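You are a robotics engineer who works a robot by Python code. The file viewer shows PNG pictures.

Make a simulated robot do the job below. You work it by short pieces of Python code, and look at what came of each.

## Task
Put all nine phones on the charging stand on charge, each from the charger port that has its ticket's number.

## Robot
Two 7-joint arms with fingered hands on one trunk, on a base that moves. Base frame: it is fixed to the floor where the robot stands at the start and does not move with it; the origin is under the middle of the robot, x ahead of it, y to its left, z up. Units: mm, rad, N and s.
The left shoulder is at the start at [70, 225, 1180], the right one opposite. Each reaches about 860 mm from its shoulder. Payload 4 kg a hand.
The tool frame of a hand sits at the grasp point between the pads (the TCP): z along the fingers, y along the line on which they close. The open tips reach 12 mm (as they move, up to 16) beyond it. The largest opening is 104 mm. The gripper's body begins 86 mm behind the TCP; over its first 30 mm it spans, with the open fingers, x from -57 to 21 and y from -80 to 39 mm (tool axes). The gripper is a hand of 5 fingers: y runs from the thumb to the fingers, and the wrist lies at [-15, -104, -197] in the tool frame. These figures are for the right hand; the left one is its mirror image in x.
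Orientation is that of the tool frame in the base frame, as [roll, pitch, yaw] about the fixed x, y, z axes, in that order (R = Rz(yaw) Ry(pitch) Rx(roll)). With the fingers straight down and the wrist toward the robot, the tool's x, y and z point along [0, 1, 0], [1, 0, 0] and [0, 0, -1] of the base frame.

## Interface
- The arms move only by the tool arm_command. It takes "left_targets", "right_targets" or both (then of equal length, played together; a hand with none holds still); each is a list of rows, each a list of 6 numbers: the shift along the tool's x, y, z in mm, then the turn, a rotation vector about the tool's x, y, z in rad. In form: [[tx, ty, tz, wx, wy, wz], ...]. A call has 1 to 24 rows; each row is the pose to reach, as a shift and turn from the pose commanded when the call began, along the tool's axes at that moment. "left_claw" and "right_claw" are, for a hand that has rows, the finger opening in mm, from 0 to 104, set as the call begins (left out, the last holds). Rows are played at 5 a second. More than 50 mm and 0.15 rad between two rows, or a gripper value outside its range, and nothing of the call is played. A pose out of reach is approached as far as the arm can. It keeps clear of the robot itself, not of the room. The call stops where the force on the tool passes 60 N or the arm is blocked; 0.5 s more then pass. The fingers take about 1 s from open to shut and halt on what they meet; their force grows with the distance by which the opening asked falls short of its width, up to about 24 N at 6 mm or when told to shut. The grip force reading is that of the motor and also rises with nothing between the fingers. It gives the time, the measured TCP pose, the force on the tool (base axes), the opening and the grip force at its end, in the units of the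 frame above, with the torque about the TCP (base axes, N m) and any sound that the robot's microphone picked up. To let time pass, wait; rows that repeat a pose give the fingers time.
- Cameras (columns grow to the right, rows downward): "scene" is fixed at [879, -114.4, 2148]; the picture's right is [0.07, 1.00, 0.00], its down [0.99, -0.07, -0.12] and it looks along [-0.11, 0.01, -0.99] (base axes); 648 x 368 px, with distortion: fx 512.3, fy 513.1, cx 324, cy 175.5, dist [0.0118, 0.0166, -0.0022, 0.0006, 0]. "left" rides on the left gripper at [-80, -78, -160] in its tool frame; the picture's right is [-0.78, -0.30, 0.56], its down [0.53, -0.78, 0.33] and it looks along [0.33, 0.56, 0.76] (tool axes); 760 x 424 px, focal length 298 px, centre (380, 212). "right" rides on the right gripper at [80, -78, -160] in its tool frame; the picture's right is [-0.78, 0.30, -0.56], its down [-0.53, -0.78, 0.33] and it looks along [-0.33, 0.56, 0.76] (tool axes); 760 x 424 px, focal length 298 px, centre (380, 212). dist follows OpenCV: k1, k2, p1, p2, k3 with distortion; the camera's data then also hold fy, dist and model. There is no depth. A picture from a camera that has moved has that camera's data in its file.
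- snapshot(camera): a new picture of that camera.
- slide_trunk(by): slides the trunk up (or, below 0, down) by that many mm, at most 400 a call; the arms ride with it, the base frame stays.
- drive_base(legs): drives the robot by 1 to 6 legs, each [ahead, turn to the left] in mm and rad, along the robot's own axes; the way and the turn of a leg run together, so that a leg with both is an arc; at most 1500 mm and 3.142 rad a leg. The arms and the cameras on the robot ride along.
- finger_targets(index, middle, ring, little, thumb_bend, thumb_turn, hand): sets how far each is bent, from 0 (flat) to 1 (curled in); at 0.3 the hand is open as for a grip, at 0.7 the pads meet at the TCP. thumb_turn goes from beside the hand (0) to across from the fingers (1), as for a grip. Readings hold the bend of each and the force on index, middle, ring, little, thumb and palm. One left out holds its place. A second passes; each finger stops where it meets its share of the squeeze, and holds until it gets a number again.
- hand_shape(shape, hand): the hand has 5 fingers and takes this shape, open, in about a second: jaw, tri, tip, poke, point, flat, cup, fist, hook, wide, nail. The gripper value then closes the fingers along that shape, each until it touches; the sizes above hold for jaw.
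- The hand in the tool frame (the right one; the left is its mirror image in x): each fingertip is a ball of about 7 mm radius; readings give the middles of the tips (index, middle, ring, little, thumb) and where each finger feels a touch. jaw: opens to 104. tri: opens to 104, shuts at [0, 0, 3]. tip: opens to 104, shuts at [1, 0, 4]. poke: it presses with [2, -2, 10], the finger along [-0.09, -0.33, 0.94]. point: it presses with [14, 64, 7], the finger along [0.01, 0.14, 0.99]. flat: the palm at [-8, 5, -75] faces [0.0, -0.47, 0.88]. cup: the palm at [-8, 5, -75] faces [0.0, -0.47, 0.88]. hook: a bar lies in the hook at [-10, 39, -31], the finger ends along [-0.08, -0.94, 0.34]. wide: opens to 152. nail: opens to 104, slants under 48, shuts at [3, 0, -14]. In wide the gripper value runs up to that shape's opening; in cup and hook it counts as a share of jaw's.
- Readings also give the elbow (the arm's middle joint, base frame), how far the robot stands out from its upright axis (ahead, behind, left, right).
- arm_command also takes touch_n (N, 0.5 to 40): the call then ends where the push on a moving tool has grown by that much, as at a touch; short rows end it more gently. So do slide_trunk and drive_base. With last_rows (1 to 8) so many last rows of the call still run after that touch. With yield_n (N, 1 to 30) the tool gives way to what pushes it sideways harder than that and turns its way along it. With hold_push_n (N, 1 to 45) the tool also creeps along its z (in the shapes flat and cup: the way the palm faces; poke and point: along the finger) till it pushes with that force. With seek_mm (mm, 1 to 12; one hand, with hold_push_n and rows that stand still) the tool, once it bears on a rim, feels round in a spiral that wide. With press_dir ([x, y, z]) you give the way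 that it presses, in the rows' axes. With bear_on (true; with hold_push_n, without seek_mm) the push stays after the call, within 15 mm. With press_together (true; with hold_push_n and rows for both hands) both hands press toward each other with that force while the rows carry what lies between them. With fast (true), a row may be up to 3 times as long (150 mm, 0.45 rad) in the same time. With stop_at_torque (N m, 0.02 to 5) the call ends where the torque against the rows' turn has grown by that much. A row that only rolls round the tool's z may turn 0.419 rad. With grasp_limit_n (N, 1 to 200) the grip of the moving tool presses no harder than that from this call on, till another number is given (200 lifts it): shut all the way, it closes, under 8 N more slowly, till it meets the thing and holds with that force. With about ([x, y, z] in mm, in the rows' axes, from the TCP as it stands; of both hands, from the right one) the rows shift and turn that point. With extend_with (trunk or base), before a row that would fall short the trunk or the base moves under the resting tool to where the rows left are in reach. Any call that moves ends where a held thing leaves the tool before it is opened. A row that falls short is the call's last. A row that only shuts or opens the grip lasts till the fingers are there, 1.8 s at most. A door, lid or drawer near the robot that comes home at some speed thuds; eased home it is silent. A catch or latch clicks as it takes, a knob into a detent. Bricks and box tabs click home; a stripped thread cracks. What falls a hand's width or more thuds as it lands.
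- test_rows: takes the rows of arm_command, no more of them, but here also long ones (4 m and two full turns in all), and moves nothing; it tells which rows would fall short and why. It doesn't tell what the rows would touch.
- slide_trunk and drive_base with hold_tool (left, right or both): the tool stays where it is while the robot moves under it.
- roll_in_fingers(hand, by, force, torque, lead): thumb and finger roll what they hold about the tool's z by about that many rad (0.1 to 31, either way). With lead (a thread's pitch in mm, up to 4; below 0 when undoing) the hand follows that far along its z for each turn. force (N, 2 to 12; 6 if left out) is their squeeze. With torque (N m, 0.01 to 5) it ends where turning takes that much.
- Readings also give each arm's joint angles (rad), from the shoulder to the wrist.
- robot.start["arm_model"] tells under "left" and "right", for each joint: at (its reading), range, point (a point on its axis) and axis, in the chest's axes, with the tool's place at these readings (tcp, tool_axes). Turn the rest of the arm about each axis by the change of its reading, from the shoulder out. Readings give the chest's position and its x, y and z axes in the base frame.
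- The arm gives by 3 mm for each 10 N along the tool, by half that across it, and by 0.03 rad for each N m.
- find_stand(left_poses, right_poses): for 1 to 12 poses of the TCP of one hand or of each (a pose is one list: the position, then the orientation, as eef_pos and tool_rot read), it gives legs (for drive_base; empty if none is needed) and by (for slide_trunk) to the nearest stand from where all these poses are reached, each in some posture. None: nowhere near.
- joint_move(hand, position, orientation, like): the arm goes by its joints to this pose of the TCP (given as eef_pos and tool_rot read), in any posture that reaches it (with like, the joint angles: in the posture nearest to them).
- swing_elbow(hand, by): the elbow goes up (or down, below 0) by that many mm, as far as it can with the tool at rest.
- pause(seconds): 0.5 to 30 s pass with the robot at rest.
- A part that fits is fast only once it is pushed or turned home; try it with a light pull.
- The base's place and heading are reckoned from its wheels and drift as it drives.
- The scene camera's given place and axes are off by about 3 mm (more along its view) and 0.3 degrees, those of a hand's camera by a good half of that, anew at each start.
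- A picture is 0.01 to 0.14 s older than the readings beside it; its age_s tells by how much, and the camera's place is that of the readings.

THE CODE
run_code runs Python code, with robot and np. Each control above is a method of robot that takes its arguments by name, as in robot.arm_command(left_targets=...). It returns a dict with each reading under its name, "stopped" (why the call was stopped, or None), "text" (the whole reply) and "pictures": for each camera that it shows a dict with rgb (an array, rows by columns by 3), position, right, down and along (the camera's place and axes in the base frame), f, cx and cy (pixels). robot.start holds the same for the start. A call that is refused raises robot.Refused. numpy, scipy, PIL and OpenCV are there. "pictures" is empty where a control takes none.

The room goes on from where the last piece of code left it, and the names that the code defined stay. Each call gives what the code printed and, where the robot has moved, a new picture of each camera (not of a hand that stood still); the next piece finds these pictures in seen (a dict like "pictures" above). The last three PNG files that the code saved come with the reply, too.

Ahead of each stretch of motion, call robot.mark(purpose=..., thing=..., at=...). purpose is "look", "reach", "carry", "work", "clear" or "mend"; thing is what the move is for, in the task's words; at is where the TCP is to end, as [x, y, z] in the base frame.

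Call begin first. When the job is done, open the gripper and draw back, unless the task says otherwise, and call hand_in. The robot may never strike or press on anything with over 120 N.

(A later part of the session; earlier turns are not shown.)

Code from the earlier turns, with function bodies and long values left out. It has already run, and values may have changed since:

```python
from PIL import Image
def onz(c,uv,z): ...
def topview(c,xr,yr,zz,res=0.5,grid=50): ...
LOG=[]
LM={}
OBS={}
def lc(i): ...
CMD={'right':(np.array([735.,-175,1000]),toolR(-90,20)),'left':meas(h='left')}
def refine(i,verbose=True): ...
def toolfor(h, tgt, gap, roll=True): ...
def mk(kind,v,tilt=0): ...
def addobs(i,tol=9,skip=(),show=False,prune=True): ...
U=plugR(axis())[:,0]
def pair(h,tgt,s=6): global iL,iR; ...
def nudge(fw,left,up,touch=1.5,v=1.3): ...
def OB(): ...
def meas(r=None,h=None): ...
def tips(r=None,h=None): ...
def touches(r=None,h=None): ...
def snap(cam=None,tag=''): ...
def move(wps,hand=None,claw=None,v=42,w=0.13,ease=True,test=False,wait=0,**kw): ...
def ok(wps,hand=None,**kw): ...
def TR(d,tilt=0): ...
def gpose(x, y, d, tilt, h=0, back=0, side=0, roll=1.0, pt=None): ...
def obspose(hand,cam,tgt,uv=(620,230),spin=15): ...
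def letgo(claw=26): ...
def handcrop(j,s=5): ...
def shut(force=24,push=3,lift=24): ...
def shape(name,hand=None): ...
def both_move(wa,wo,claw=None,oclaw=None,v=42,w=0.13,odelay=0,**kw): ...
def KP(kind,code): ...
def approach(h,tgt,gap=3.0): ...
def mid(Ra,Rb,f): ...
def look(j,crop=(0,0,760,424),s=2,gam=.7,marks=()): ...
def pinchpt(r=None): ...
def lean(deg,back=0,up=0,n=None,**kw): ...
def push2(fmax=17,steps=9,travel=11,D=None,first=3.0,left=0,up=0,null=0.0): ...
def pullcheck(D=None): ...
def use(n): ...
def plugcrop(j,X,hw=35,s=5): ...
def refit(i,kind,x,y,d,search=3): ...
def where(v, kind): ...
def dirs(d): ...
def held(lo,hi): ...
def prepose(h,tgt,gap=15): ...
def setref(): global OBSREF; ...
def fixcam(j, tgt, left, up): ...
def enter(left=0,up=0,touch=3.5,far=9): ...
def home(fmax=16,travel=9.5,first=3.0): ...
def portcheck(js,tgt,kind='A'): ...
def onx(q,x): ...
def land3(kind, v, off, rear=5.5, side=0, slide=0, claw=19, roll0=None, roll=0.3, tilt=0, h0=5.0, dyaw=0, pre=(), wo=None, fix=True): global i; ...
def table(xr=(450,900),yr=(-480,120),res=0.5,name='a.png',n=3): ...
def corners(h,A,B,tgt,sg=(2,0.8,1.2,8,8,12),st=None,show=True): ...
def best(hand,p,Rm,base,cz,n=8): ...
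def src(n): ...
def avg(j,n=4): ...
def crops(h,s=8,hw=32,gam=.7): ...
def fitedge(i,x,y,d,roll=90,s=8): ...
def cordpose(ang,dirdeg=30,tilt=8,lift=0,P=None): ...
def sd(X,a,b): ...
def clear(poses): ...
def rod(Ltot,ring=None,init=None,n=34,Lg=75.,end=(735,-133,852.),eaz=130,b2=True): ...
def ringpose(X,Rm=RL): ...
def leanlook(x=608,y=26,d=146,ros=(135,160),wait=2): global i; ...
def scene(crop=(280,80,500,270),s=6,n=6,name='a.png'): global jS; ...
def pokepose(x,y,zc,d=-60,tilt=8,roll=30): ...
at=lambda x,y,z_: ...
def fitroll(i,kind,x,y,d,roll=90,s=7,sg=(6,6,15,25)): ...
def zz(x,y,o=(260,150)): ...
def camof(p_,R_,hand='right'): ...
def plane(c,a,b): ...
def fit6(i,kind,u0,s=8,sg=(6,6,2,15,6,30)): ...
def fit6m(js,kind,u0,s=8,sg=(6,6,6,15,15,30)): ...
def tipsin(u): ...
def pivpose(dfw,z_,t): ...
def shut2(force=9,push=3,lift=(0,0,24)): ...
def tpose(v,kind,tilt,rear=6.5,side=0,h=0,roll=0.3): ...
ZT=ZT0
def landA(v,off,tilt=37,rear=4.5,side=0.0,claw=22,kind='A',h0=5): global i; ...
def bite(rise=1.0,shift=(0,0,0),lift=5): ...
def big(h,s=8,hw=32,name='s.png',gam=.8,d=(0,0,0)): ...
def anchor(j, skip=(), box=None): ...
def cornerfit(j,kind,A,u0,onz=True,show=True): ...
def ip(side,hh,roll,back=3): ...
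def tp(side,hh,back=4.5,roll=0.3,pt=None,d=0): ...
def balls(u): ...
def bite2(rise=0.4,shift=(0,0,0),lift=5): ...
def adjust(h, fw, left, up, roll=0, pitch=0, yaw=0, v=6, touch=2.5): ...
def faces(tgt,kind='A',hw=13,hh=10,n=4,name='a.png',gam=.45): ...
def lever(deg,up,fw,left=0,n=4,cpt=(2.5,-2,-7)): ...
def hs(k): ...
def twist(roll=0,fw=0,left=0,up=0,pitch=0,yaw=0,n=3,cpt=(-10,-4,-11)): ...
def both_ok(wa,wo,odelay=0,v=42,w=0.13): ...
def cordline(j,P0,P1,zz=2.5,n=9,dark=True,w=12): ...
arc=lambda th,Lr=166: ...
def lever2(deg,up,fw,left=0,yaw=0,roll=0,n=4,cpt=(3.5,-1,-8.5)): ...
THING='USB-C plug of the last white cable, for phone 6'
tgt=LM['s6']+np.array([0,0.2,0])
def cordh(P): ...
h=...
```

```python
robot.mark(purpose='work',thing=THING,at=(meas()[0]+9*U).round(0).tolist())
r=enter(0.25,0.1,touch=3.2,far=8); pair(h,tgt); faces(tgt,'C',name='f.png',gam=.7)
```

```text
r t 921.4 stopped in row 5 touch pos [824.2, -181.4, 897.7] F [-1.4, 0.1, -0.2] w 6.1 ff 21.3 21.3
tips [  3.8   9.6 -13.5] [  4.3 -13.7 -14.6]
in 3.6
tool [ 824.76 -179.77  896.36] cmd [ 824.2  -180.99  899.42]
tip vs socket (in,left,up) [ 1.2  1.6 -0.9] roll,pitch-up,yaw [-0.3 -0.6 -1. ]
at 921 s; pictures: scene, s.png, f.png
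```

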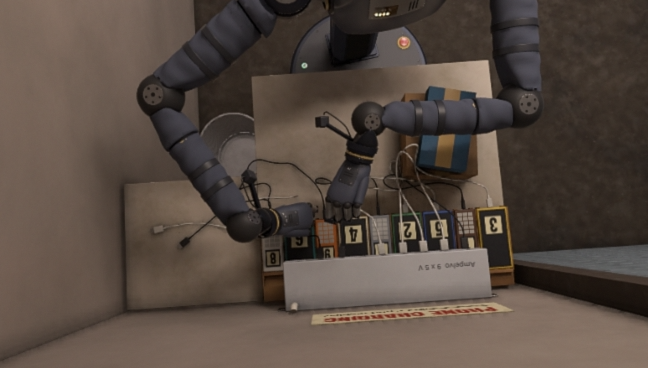

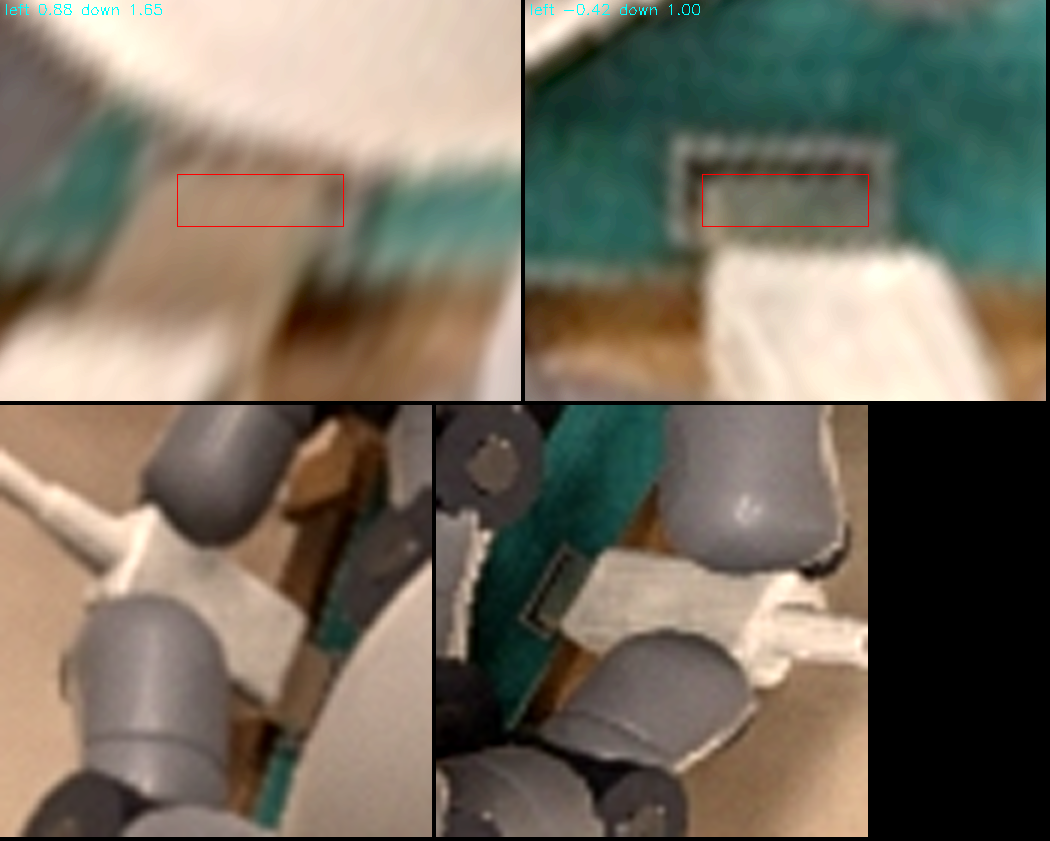

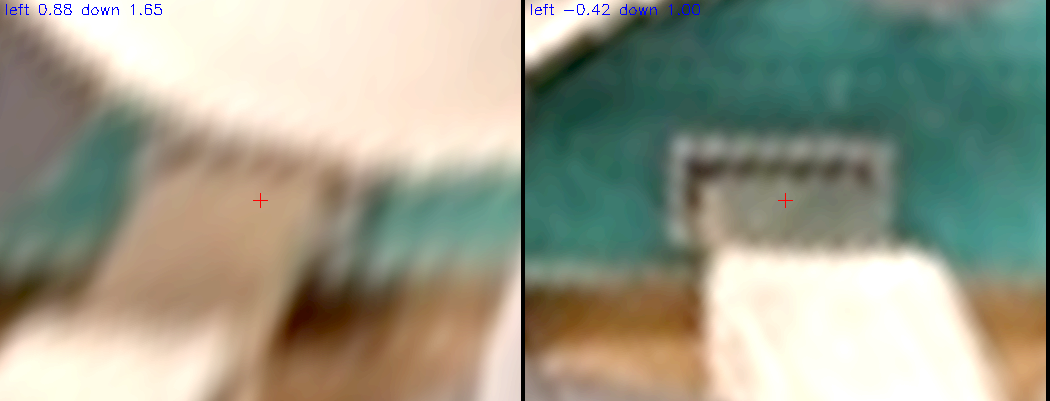

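```python
got=push2(fmax=12,steps=7,travel=7.5,first=2.8,null=0.4)
if got: r=pullcheck(); r=letgo(17); use('s6')
else: pair(h,tgt); big(h,name='b.png')
```

```text
r t 922.1  pos [826.3, -181.8, 896.6] F [-5.3, -1.2, 0.8] w 6.1 ff 20.9 22.0
r t 922.6  pos [825.5, -181.2, 896.6] F [-6.0, -1.1, 1.0] w 6.1 ff 21.1 21.5
r t 923.1  pos [828.1, -181.1, 895.2] F [-8.5, 0.1, 0.4] w 5.7 ff 20.7 20.6
r t 923.6  pos [828.6, -180.8, 895.3] F [-9.5, -0.8, -1.2] w 5.7 ff 20.5 21.6
r t 924.1  pos [831.9, -181.4, 895.5] F [-8.7, -0.4, 0.3] w 5.6 ff 20.4 21.1
['heard: snap'] in 7.7
travel 7.7
tips [  3.6   9.2 -12.7] [  4.9 -12.1 -14.7]
touch [(0, [2.8, 4.3, -8.6], [829, -177, 904]), (4, [2.6, -8.3, -9.9], [830, -190, 905])]
r t 924.8  pos [831.6, -181.6, 897.0] F [2.2, -0.6, -0.5] w 5.4 ff 20.3 21.3
pull 2.2 []
r t 925.8  pos [827.6, -179.6, 895.4] F [-0.6, 0.3, 0.5] w 18.1 ff 0.0 0.0
at 926 s; pictures: scene, right, t.png
```

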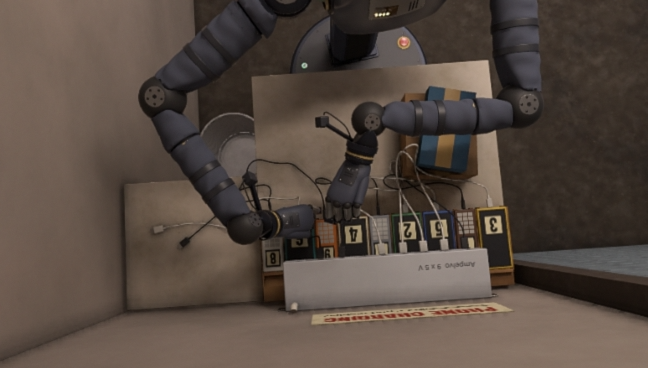

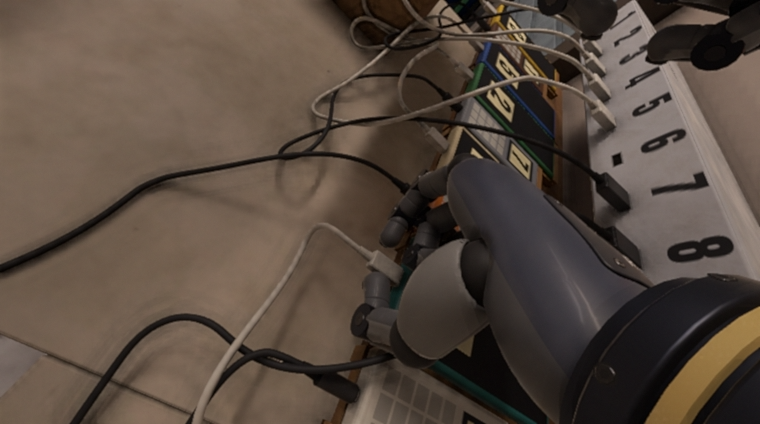

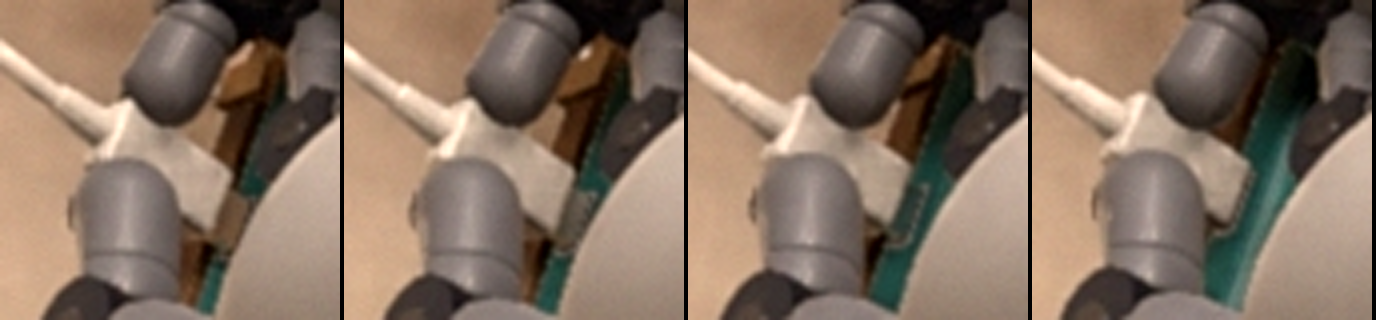

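```python
THING='USB-A plug of the cable from phone 9, for port 9'; DEST=(LM['p9']+[-6,0,0]).round(0).tolist(); WHITE=False
p0,R0=CMD['right']; pg,Rg=gpose(874,-474,-46,39,h=30,back=2)
wa=[(p0+[-6,0,13],R0),((782,-183,925),TR(2,0)),((762,-240,975),TR(-8,6)),((805,-380,980),TR(-30,24)),((860,-458,925),TR(-43,36)),(pg,Rg)]
po,Ro=obspose('left',(705,LM['p9'][1]+70,1100),LM['p9']+[-16,0,0]); pl,Rl=CMD['left']; wo=[((pl+po)/2+[-8,0,14],mid(Rl,Ro,.5)),(po,Ro)]
if both_ok(wa,wo,odelay=4):
    robot.mark(purpose='reach',thing=THING,at=(pg-[0,0,30]).round(0).tolist())
    r=both_move(wa,wo,claw=22,odelay=4,v=32); print(r['right_elbow'],r['left_elbow'])
    i=snap(); print(addobs(i)); refine(i,False); v,off,im=refit(i,'A',874,-474,-46,search=6); Image.fromarray(im).save('s.png')
    j=setref(); print([k[1] for k in OBS if k[0]==j]); tgt=LM['p9'].copy(); iR=iL=j; faces(tgt,'A',name='f.png')
    js=snap('scene'); avg(js,4); Image.fromarray(topview(lc(js),(640,980),(-570,-100),ZT+3,res=0.45)).save('a.png')
```

```text
every row is in reach min tcp gap 155
r t 929.5  pos [877.6, -476.7, 873.1] F [0.0, 0.2, -0.2] w 21.6 ff 0.0 0.1
l t 929.5  pos [895.3, -70.2, 1096.4] F [-0.5, 0.0, -0.2] w 16.4 ff 0.0 0.0
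[447.1, -487.7, 1178.3] [652.3, 297.0, 1118.9]
[]
plug [ 870.24 -473.59  -53.88] off [-2.27  0.7  -3.67]
pic 1324 ['p6', 'p9', 't9'] shift [ 1.6  1.2 -0.2] rot [ 0.1 -0.7 -1. ] rms 0.19
['p6', 'p9', 't9']
diff 0.8
at 929 s; pictures: scene, right, left, s.png, f.png, a.png
```

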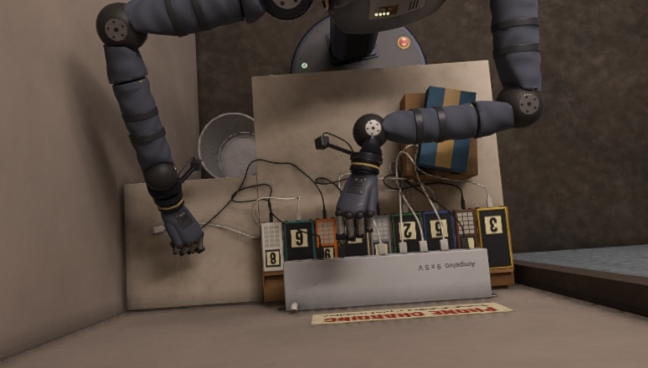

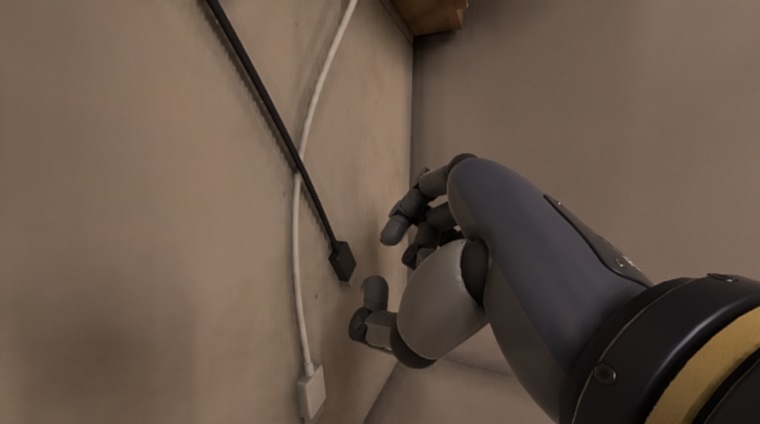

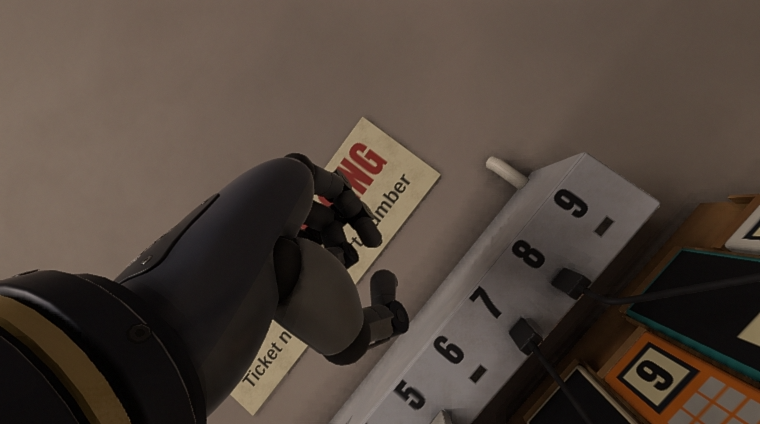

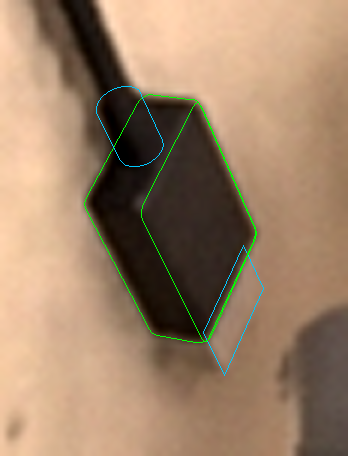

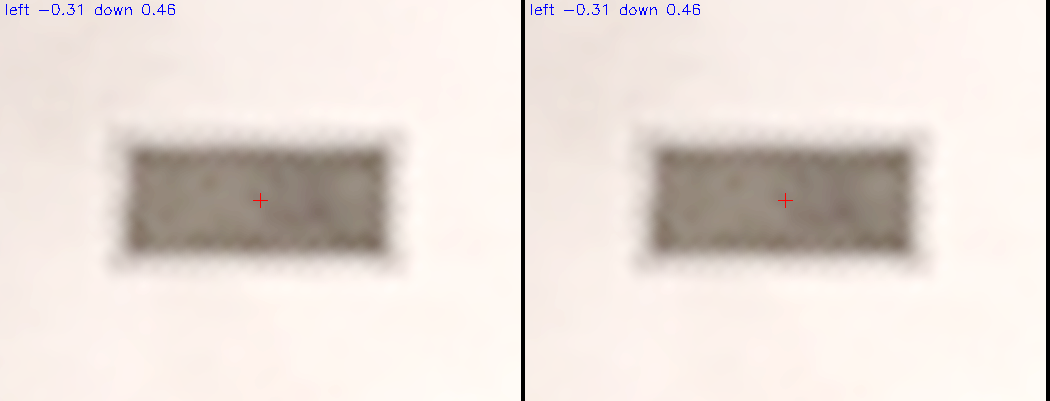

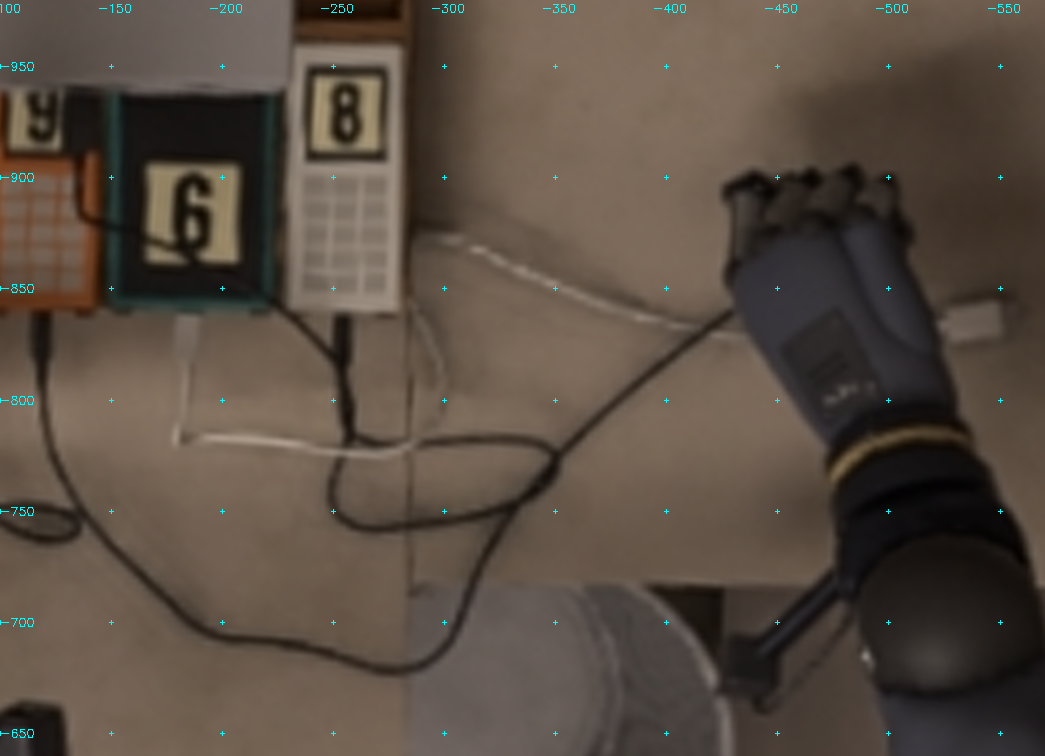

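```python
c=lc(i); P_=[onz(c,u,ZT+z_) for u,z_ in(((335,243),4),((300,168),5.5))]; dd=np.degrees(np.arctan2(*(P_[0]-P_[1])[[1,0]])); print(P_,dd)
v2=v.copy(); v2[2]=(v[2]+dd)/2; print(v2)
v,off=landA(v2,off,tilt=39,rear=4.3,side=0,claw=22)
```

```text
[array([ 860.75, -459.47,  853.7 ]), array([ 826.83, -414.61,  855.2 ])] -52.90699636830184
[ 870.24 -473.59  -53.39]
r t 930.9  pos [877.2, -477.8, 850.7] F [0.0, 0.3, 0.0] w 21.6 ff 0.0 0.1
plug [ 869.44 -472.93  -55.1 ] off [-1.76  1.23 -3.21]
pads from rear, side, height [5.9 1.  9.9]
r t 931.9 stopped in row 2 touch pos [875.3, -477.3, 849.3] F [0.0, -0.3, 1.3] w 21.8 ff 0.5 0.2
tips [  3.1  17.9 -13.5] [  2.  -19.  -15.8]
touch [(0, [6.5, 13.7, -5.2], [881, -462, 849])]
plug [ 867.58 -472.77  -55.37] off [-1.93  0.21 -1.34]
pads from rear, side, height [6.6 0.8 8.1]
hand dir -54.1
at 932 s; pictures: scene, right, s.png
```

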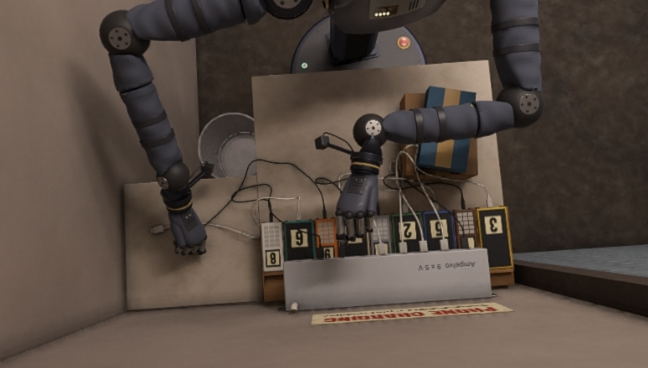

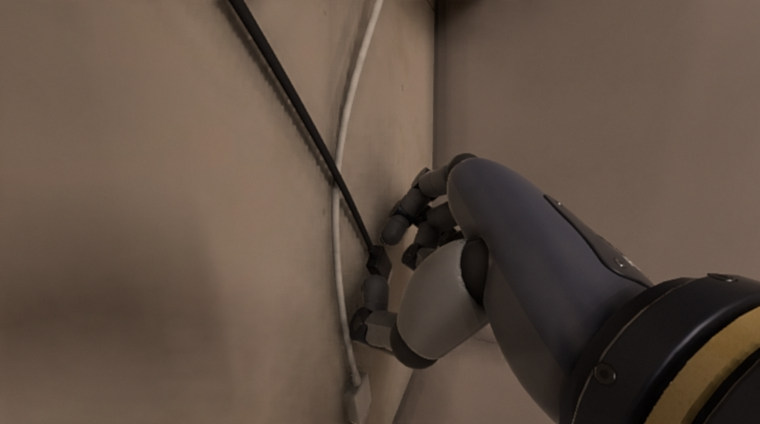

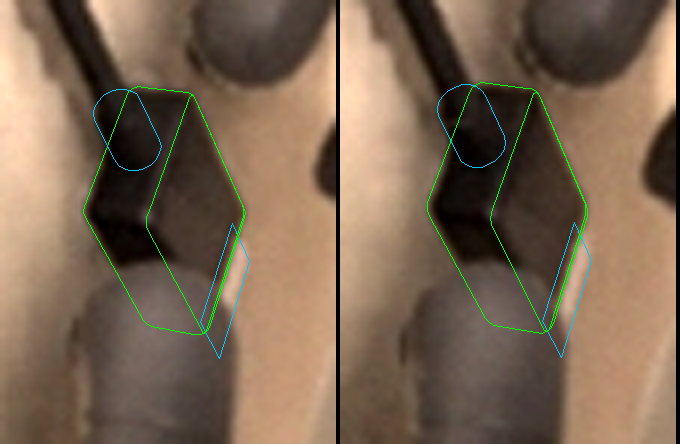

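```python
dv,lv=dirs(v[2]); print(CMD['right'][0]); ic=bite2(0.6,shift=-2.0*dv-0.5*lv)
```

```text
[ 874.29 -476.73  849.3 ]
r t 932.8  pos [872.6, -476.7, 849.1] F [0.5, 0.1, 1.4] w 14.6 ff 2.3 2.5
r t 933.4  pos [872.3, -477.2, 849.0] F [0.5, 0.3, 0.6] w 12.7 ff 2.4 2.4
tips [  4.1  12.9 -13.4] [  2.6 -15.2 -14.6]
touch [(0, [3.4, 6.7, -14.1], [871, -464, 858]), (4, [4.0, -8.3, -13.9], [859, -473, 857])]
r t 934.2  pos [872.5, -477.0, 849.1] F [0.4, 0.3, -0.6] w 11.8 ff 8.3 8.1
tips [  4.1  12.9 -13.4] [  3.5 -13.9 -15.5]
touch [(0, [0.0, 7.2, -10.1], [874, -468, 857]), (4, [1.8, -8.4, -10.6], [861, -476, 856])]
r t 935.2  pos [872.9, -475.1, 855.1] F [-0.2, -0.1, 0.2] w 11.7 ff 8.2 8.2
tips [  4.1  12.9 -13.4] [  3.5 -13.9 -15.5]
touch [(0, [0.0, 7.6, -10.1], [875, -466, 863]), (4, [0.9, -9.1, -11.4], [861, -474, 863])]
at 935 s; pictures: scene, right, t.png
```

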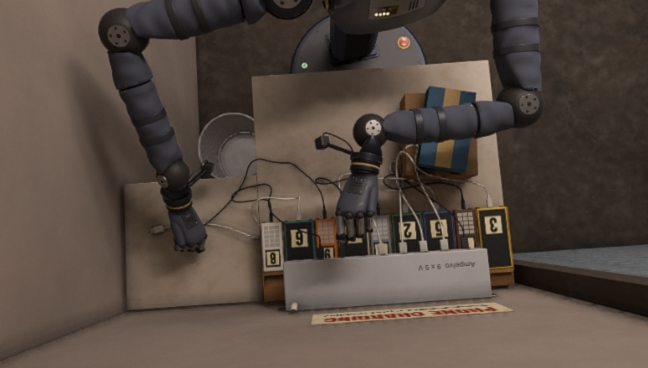

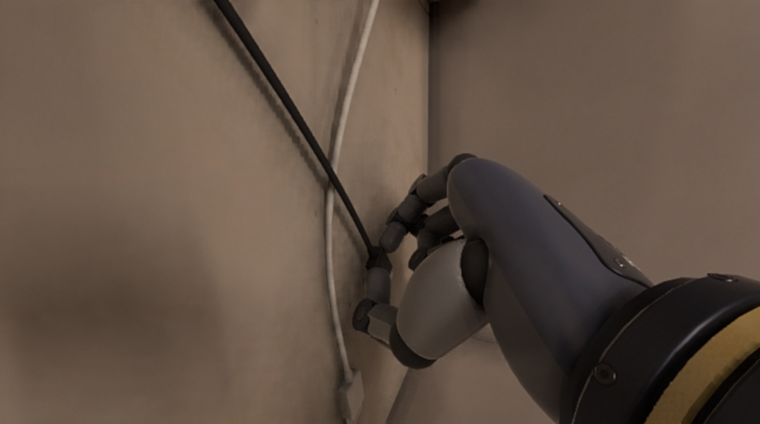

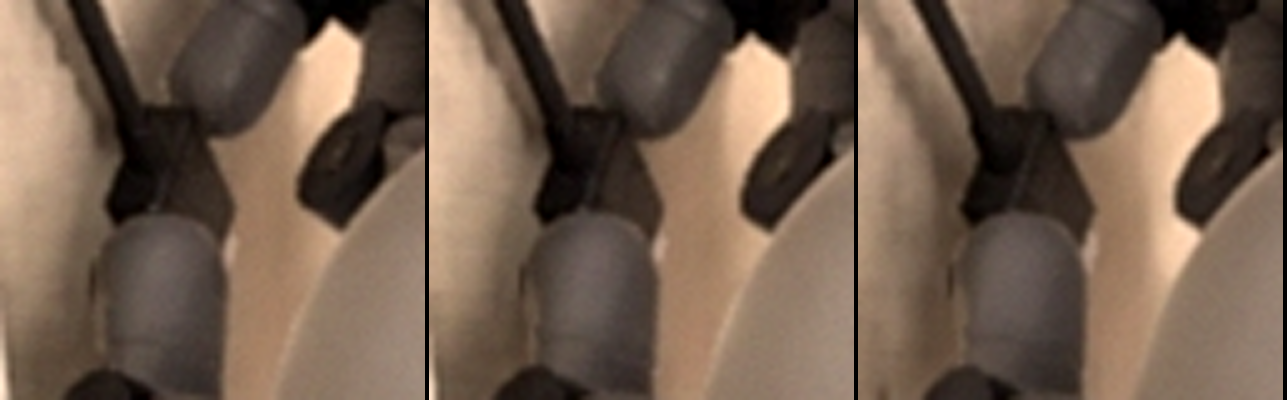

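```python
h=mk('A',[-1,-1,-4,0,2,0],39)
wa=[((855,-452,895),TR(-48,41)),((842,-385,955),TR(-25,45)),((858,-305,990),TR(3,48)),((875,-245,1000),TR(16,49))]
if ok(wa): r=move(wa,v=18,w=0.085); tips(); touches(); print(r['right_elbow'])
ic=snap(); Image.fromarray(handcrop(ic)).save('t.png'); js=snap('scene'); Image.fromarray(topview(lc(js),(640,980),(-570,-100),ZT+3,res=0.45)).save('a.png')
```

```text
r t 939.5  pos [875.0, -245.3, 1000.6] F [-0.2, 0.2, 0.7] w 11.4 ff 8.0 7.8
tips [  3.5  11.7 -13.8] [  3.5 -13.9 -15.5]
touch [(0, [0.0, 7.3, -10.5], [865, -240, 1008]), (4, [0.6, -9.0, -9.9], [870, -256, 1007])]
[476.4, -481.6, 1172.8]
at 939 s; pictures: scene, right, t.png, a.png
```

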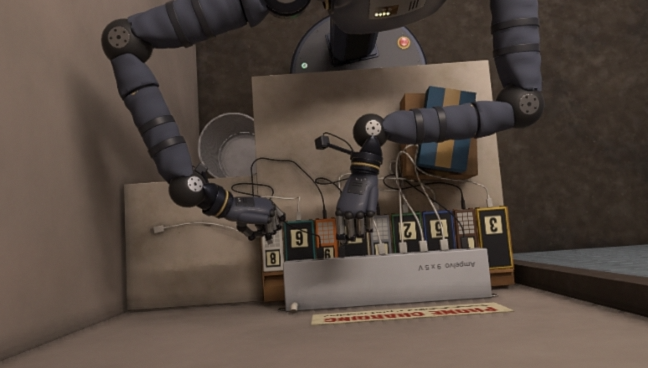

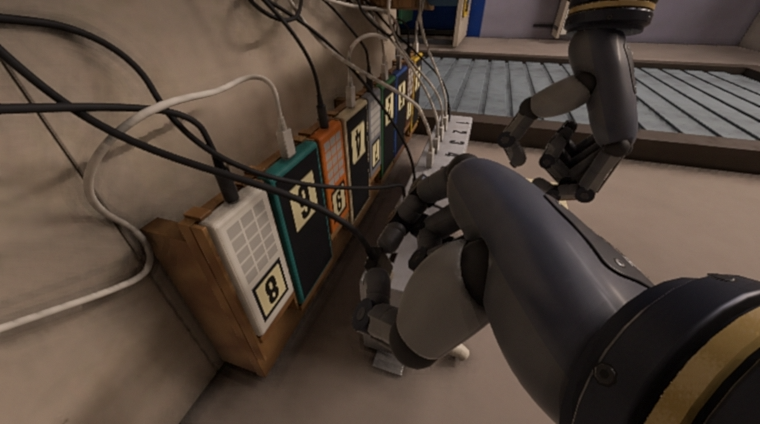

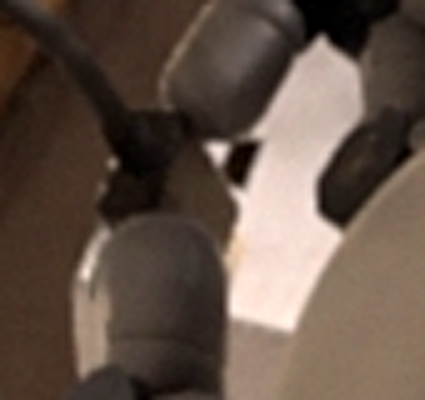

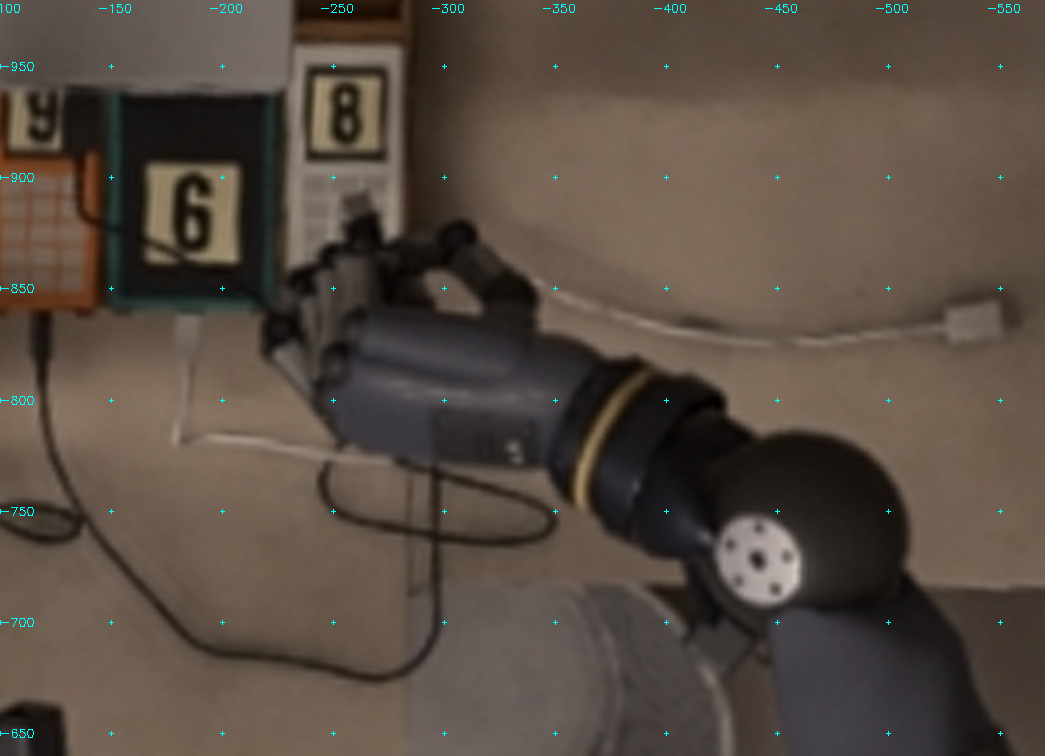

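```python
p1,R1=toolfor(mk('A',[-1,-1,-4,0,1,0],39),tgt,16); print(p1)
wa=[((890,-205,1004),TR(14,46)),((899,-178,1000),TR(6,41)),(p1,R1)]
if ok(wa):
    r=move(wa,v=14,w=0.07); tips(); touches(); print(r['right_elbow'])
    iR=snap(); iL=snap(OB()); addobs(iR); refine(iR,False); anchor(iL); big(h,gam=.55); print(LOG[iL].get('anch'),[k[1] for k in OBS if k[0]==iR])
```

```text
[ 898.12 -178.64  990.68]
r t 941.6  pos [899.2, -178.8, 991.2] F [0.3, 0.3, 0.6] w 11.3 ff 8.0 7.9
tips [  3.5  11.7 -13.8] [  3.5 -13.9 -15.5]
touch [(0, [0.0, 7.3, -10.0], [893, -172, 999]), (4, [1.0, -9.2, -10.1], [892, -188, 999])]
[532.1, -461.2, 1162.3]
(5, array([-0.3, -0.1,  0.1])) ['t8', 't4']
at 942 s; pictures: scene, right, s.png
```

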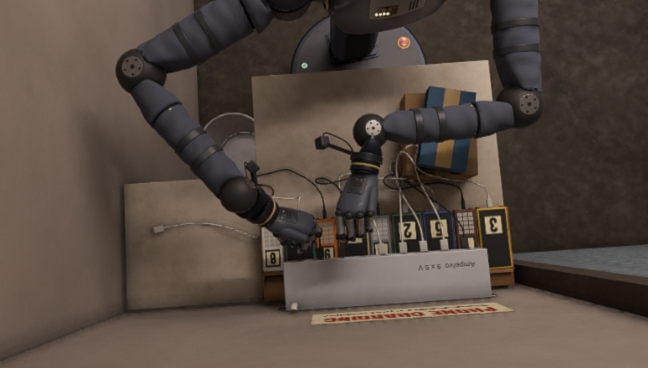

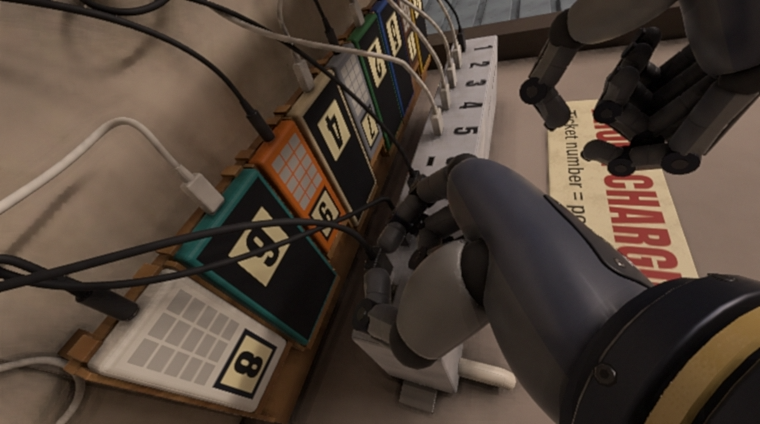

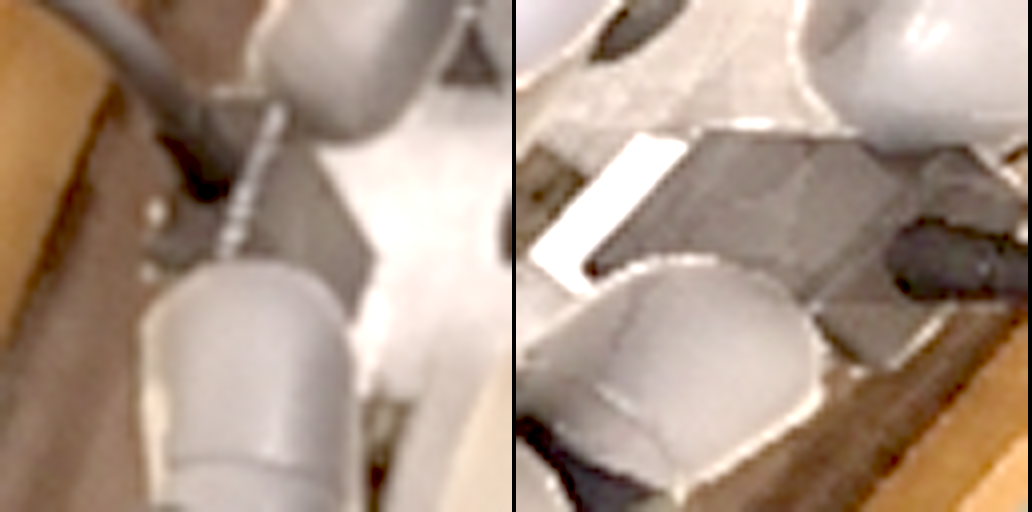

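```python
h=corners(h,{'RL':(283,103),'FL':(376,262),'RR':(222,268,2),'RRb':(145,250,1.5),'RLb':(205,95,2)},{'FR':(706,130),'FL':(583,272),'RR':(945,148,1.5),'RL':(805,302),'RLb':(885,372,1.5),'TR':(640,136),'TL':(533,254)},tgt,sg=(2,1,1.5,8,10,10))
```

```text
corners [-1.14 -0.69 -3.59 -1.23  4.27  0.14] tool shift [ 1.46 -2.85 -0.85] tip [-17.73  -1.12   7.91] res 1.3
tip vs socket (in,left,up) [-11.5  -1.1  -0.1] roll,pitch-up,yaw [ 0.2  3.3 -1.3]
at 942 s; pictures: o.png
```

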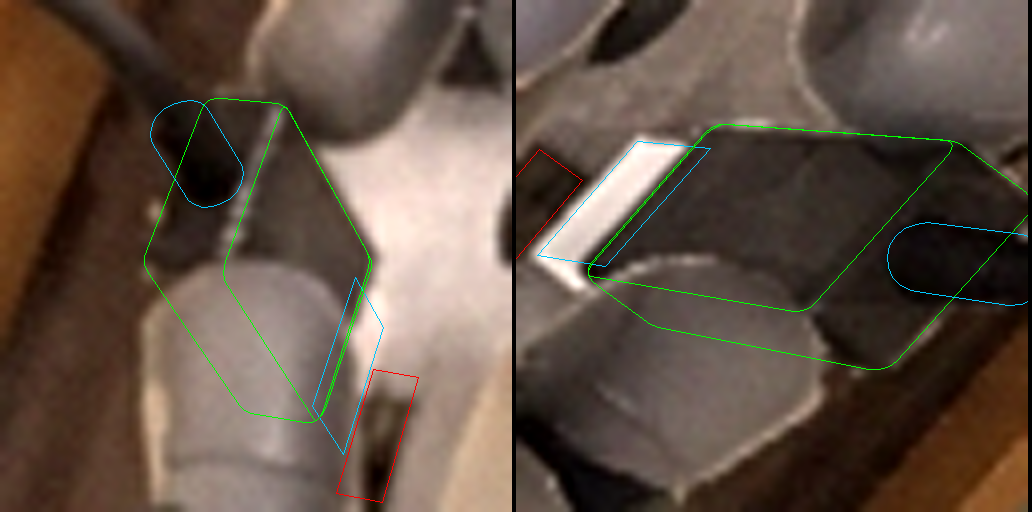

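```python
r=adjust(h,10,0.8,-1.8,pitch=-2.5,roll=-1); pair(h,tgt); faces(tgt,'A',name='f.png',gam=.8)
```

```text
r t 942.7  pos [907.6, -179.5, 989.4] F [0.0, -0.4, 0.1] w 11.3 ff 7.8 7.8
tips [  3.5  11.7 -13.8] [  3.5 -13.9 -15.5]
tool [ 908.14 -177.69  990.15] cmd [ 907.94 -177.97  989.69]
tip vs socket (in,left,up) [-5.5  1.  -0.4] roll,pitch-up,yaw [-0.9  0.9 -1.1]
at 943 s; pictures: scene, right, s.png, f.png
```

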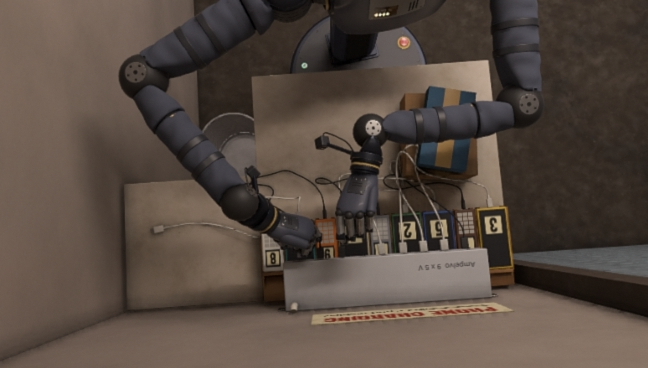

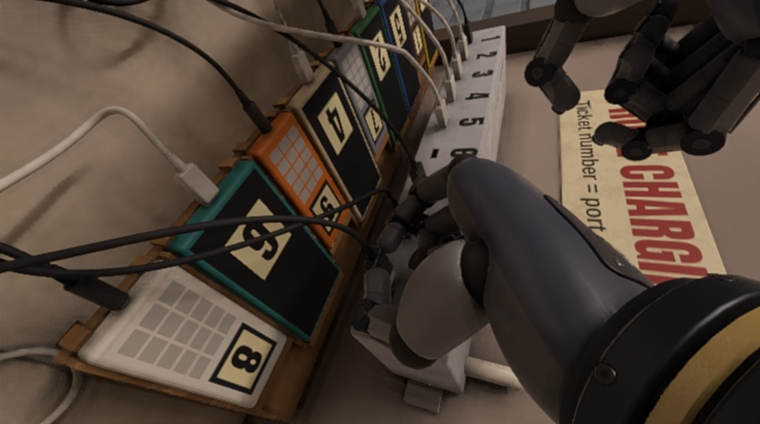

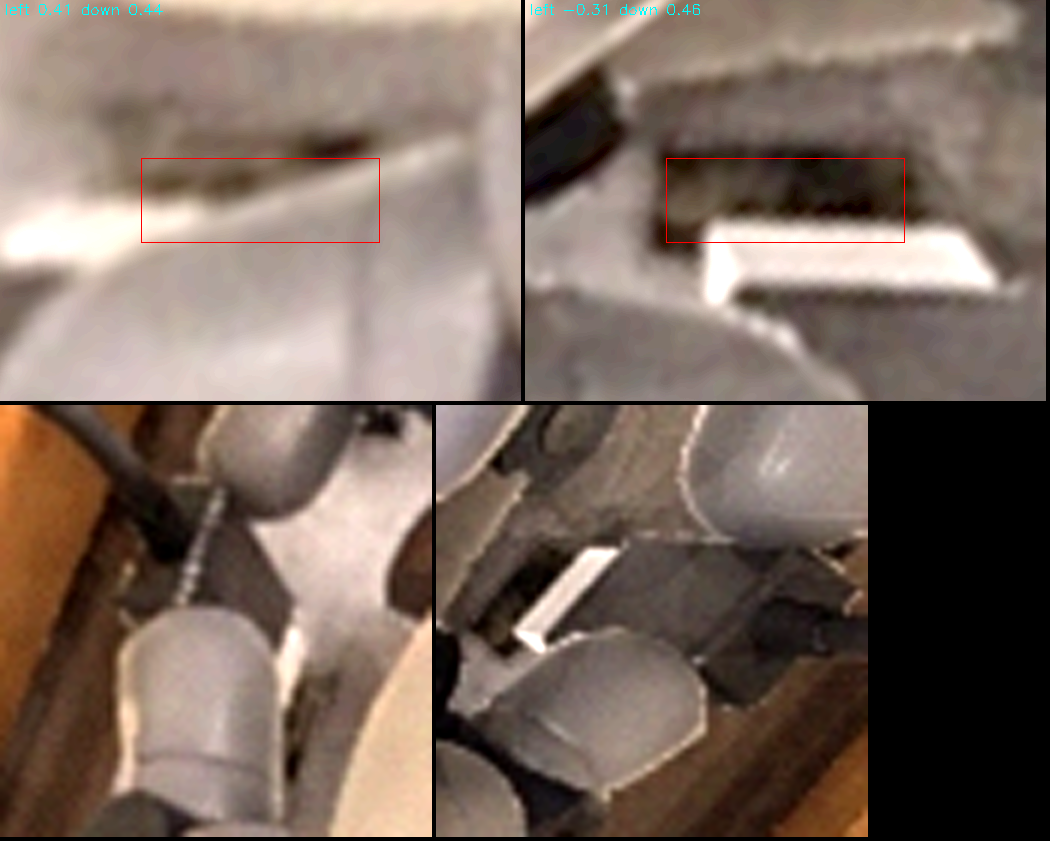

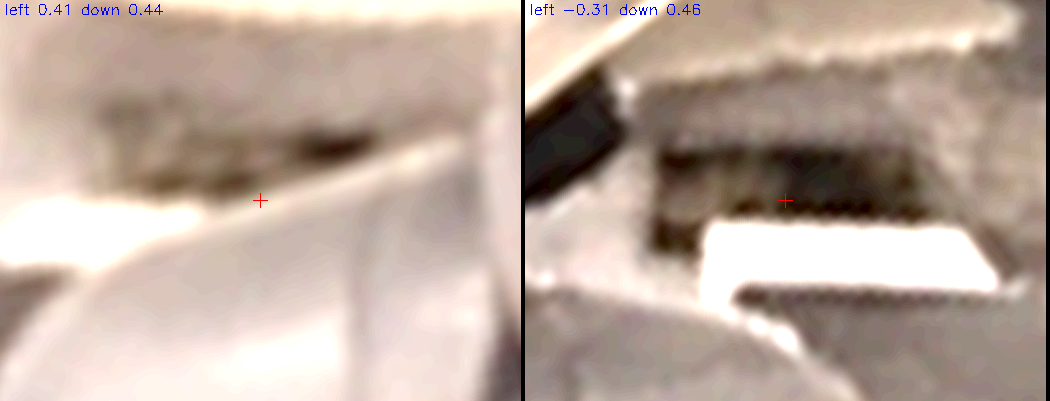

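```python
r=nudge(6.3,-0.2,-0.3,touch=2.0,v=2.2); pair(h,tgt); faces(tgt,'A',name='f.png',gam=.8)
```

```text
r t 943.8  pos [915.7, -177.9, 990.0] F [-1.3, -0.6, -0.6] w 11.3 ff 8.0 8.0
tips [  3.5  11.7 -13.8] [  3.5 -13.9 -15.5]
tool [ 915.9  -177.36  988.34] cmd [ 914.24 -178.21  989.39]
tip vs socket (in,left,up) [ 2.3  1.4 -2.2] roll,pitch-up,yaw [-0.8  1.  -1. ]
at 944 s; pictures: scene, right, s.png, f.png
```

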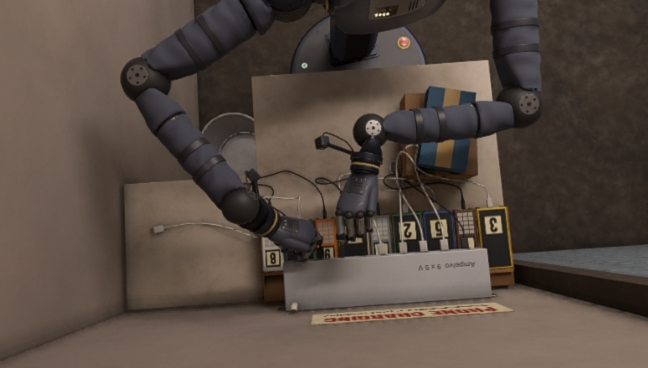

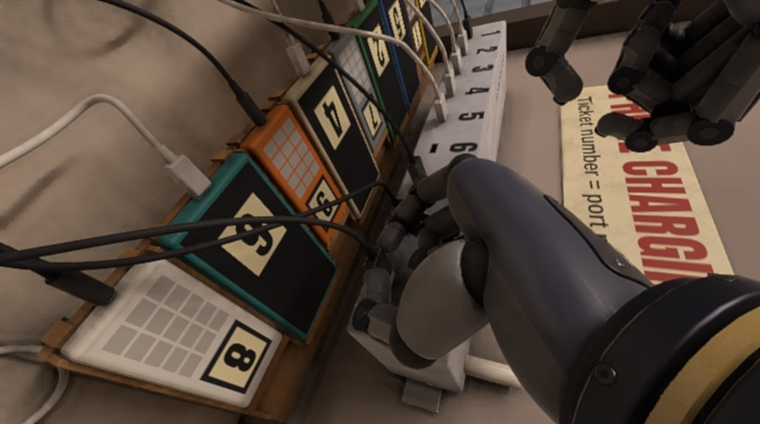

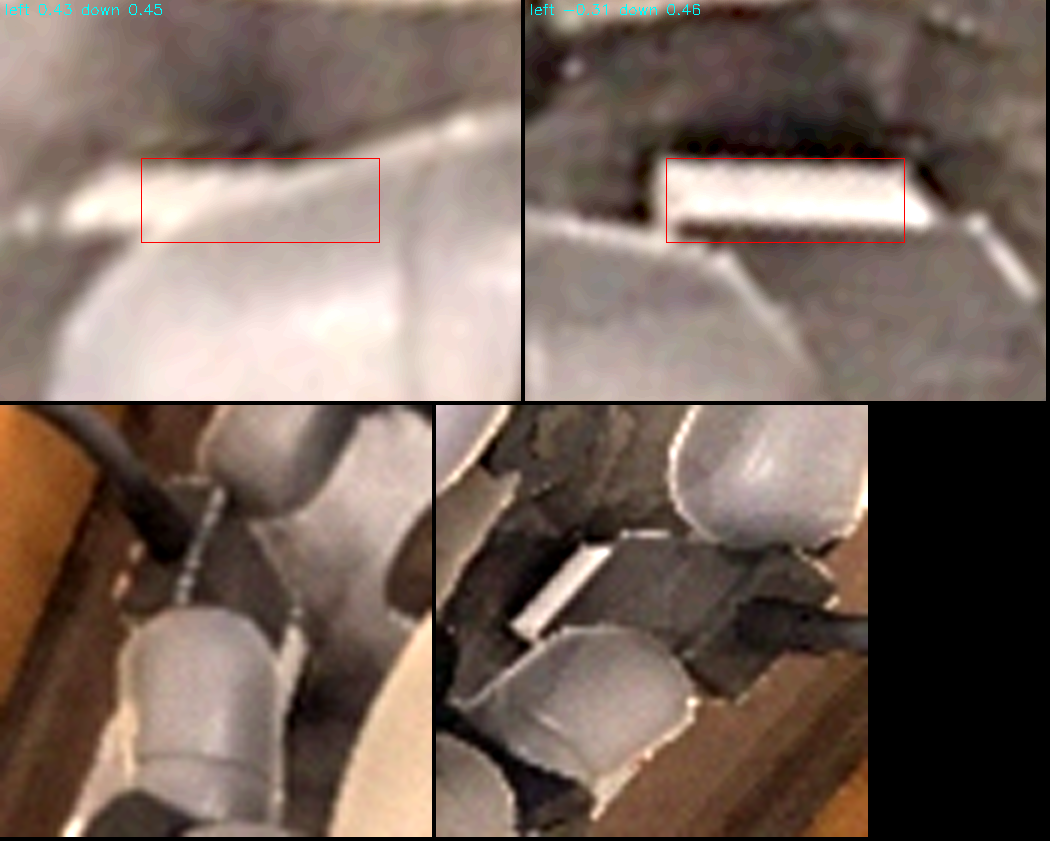

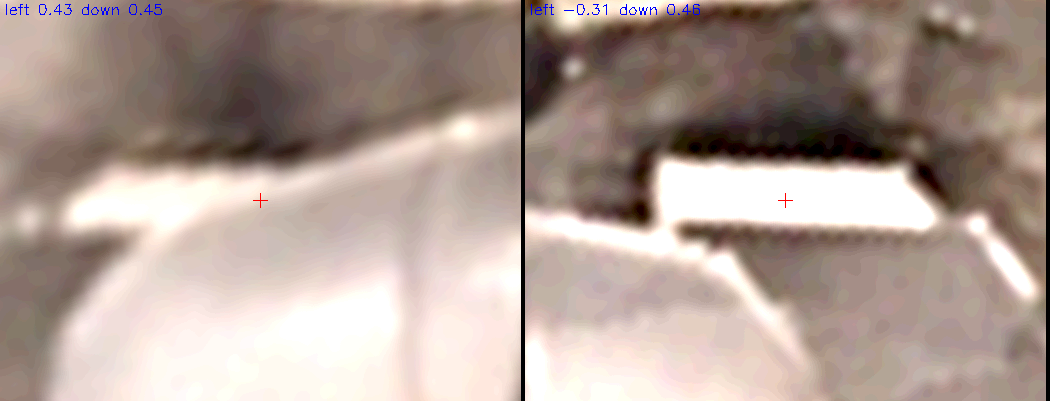

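```python
robot.mark(purpose='work',thing=THING,at=(meas()[0]+10*U).round(0).tolist())
r=enter(-0.3,0.1,touch=3.0,far=8); touches(); pair(h,tgt); faces(tgt,'A',name='f.png',gam=.8)
```

```text
r t 945.4 stopped in row 5 touch pos [917.5, -180.0, 989.5] F [-1.8, -1.5, 0.3] w 9.7 ff 15.7 17.3
tips [  4.5  12.6 -13. ] [  3.5 -13.9 -15.5]
in 1.8
touch [(0, [2.2, 6.9, -9.3], [910, -173, 996]), (4, [0.5, -8.9, -8.8], [912, -189, 996])]
tool [ 917.98 -178.58  989.89] cmd [ 917.5  -178.55  989.49]
tip vs socket (in,left,up) [ 4.3  0.1 -0.6] roll,pitch-up,yaw [-0.9  1.  -1.1]
at 945 s; pictures: scene, s.png, f.png
```

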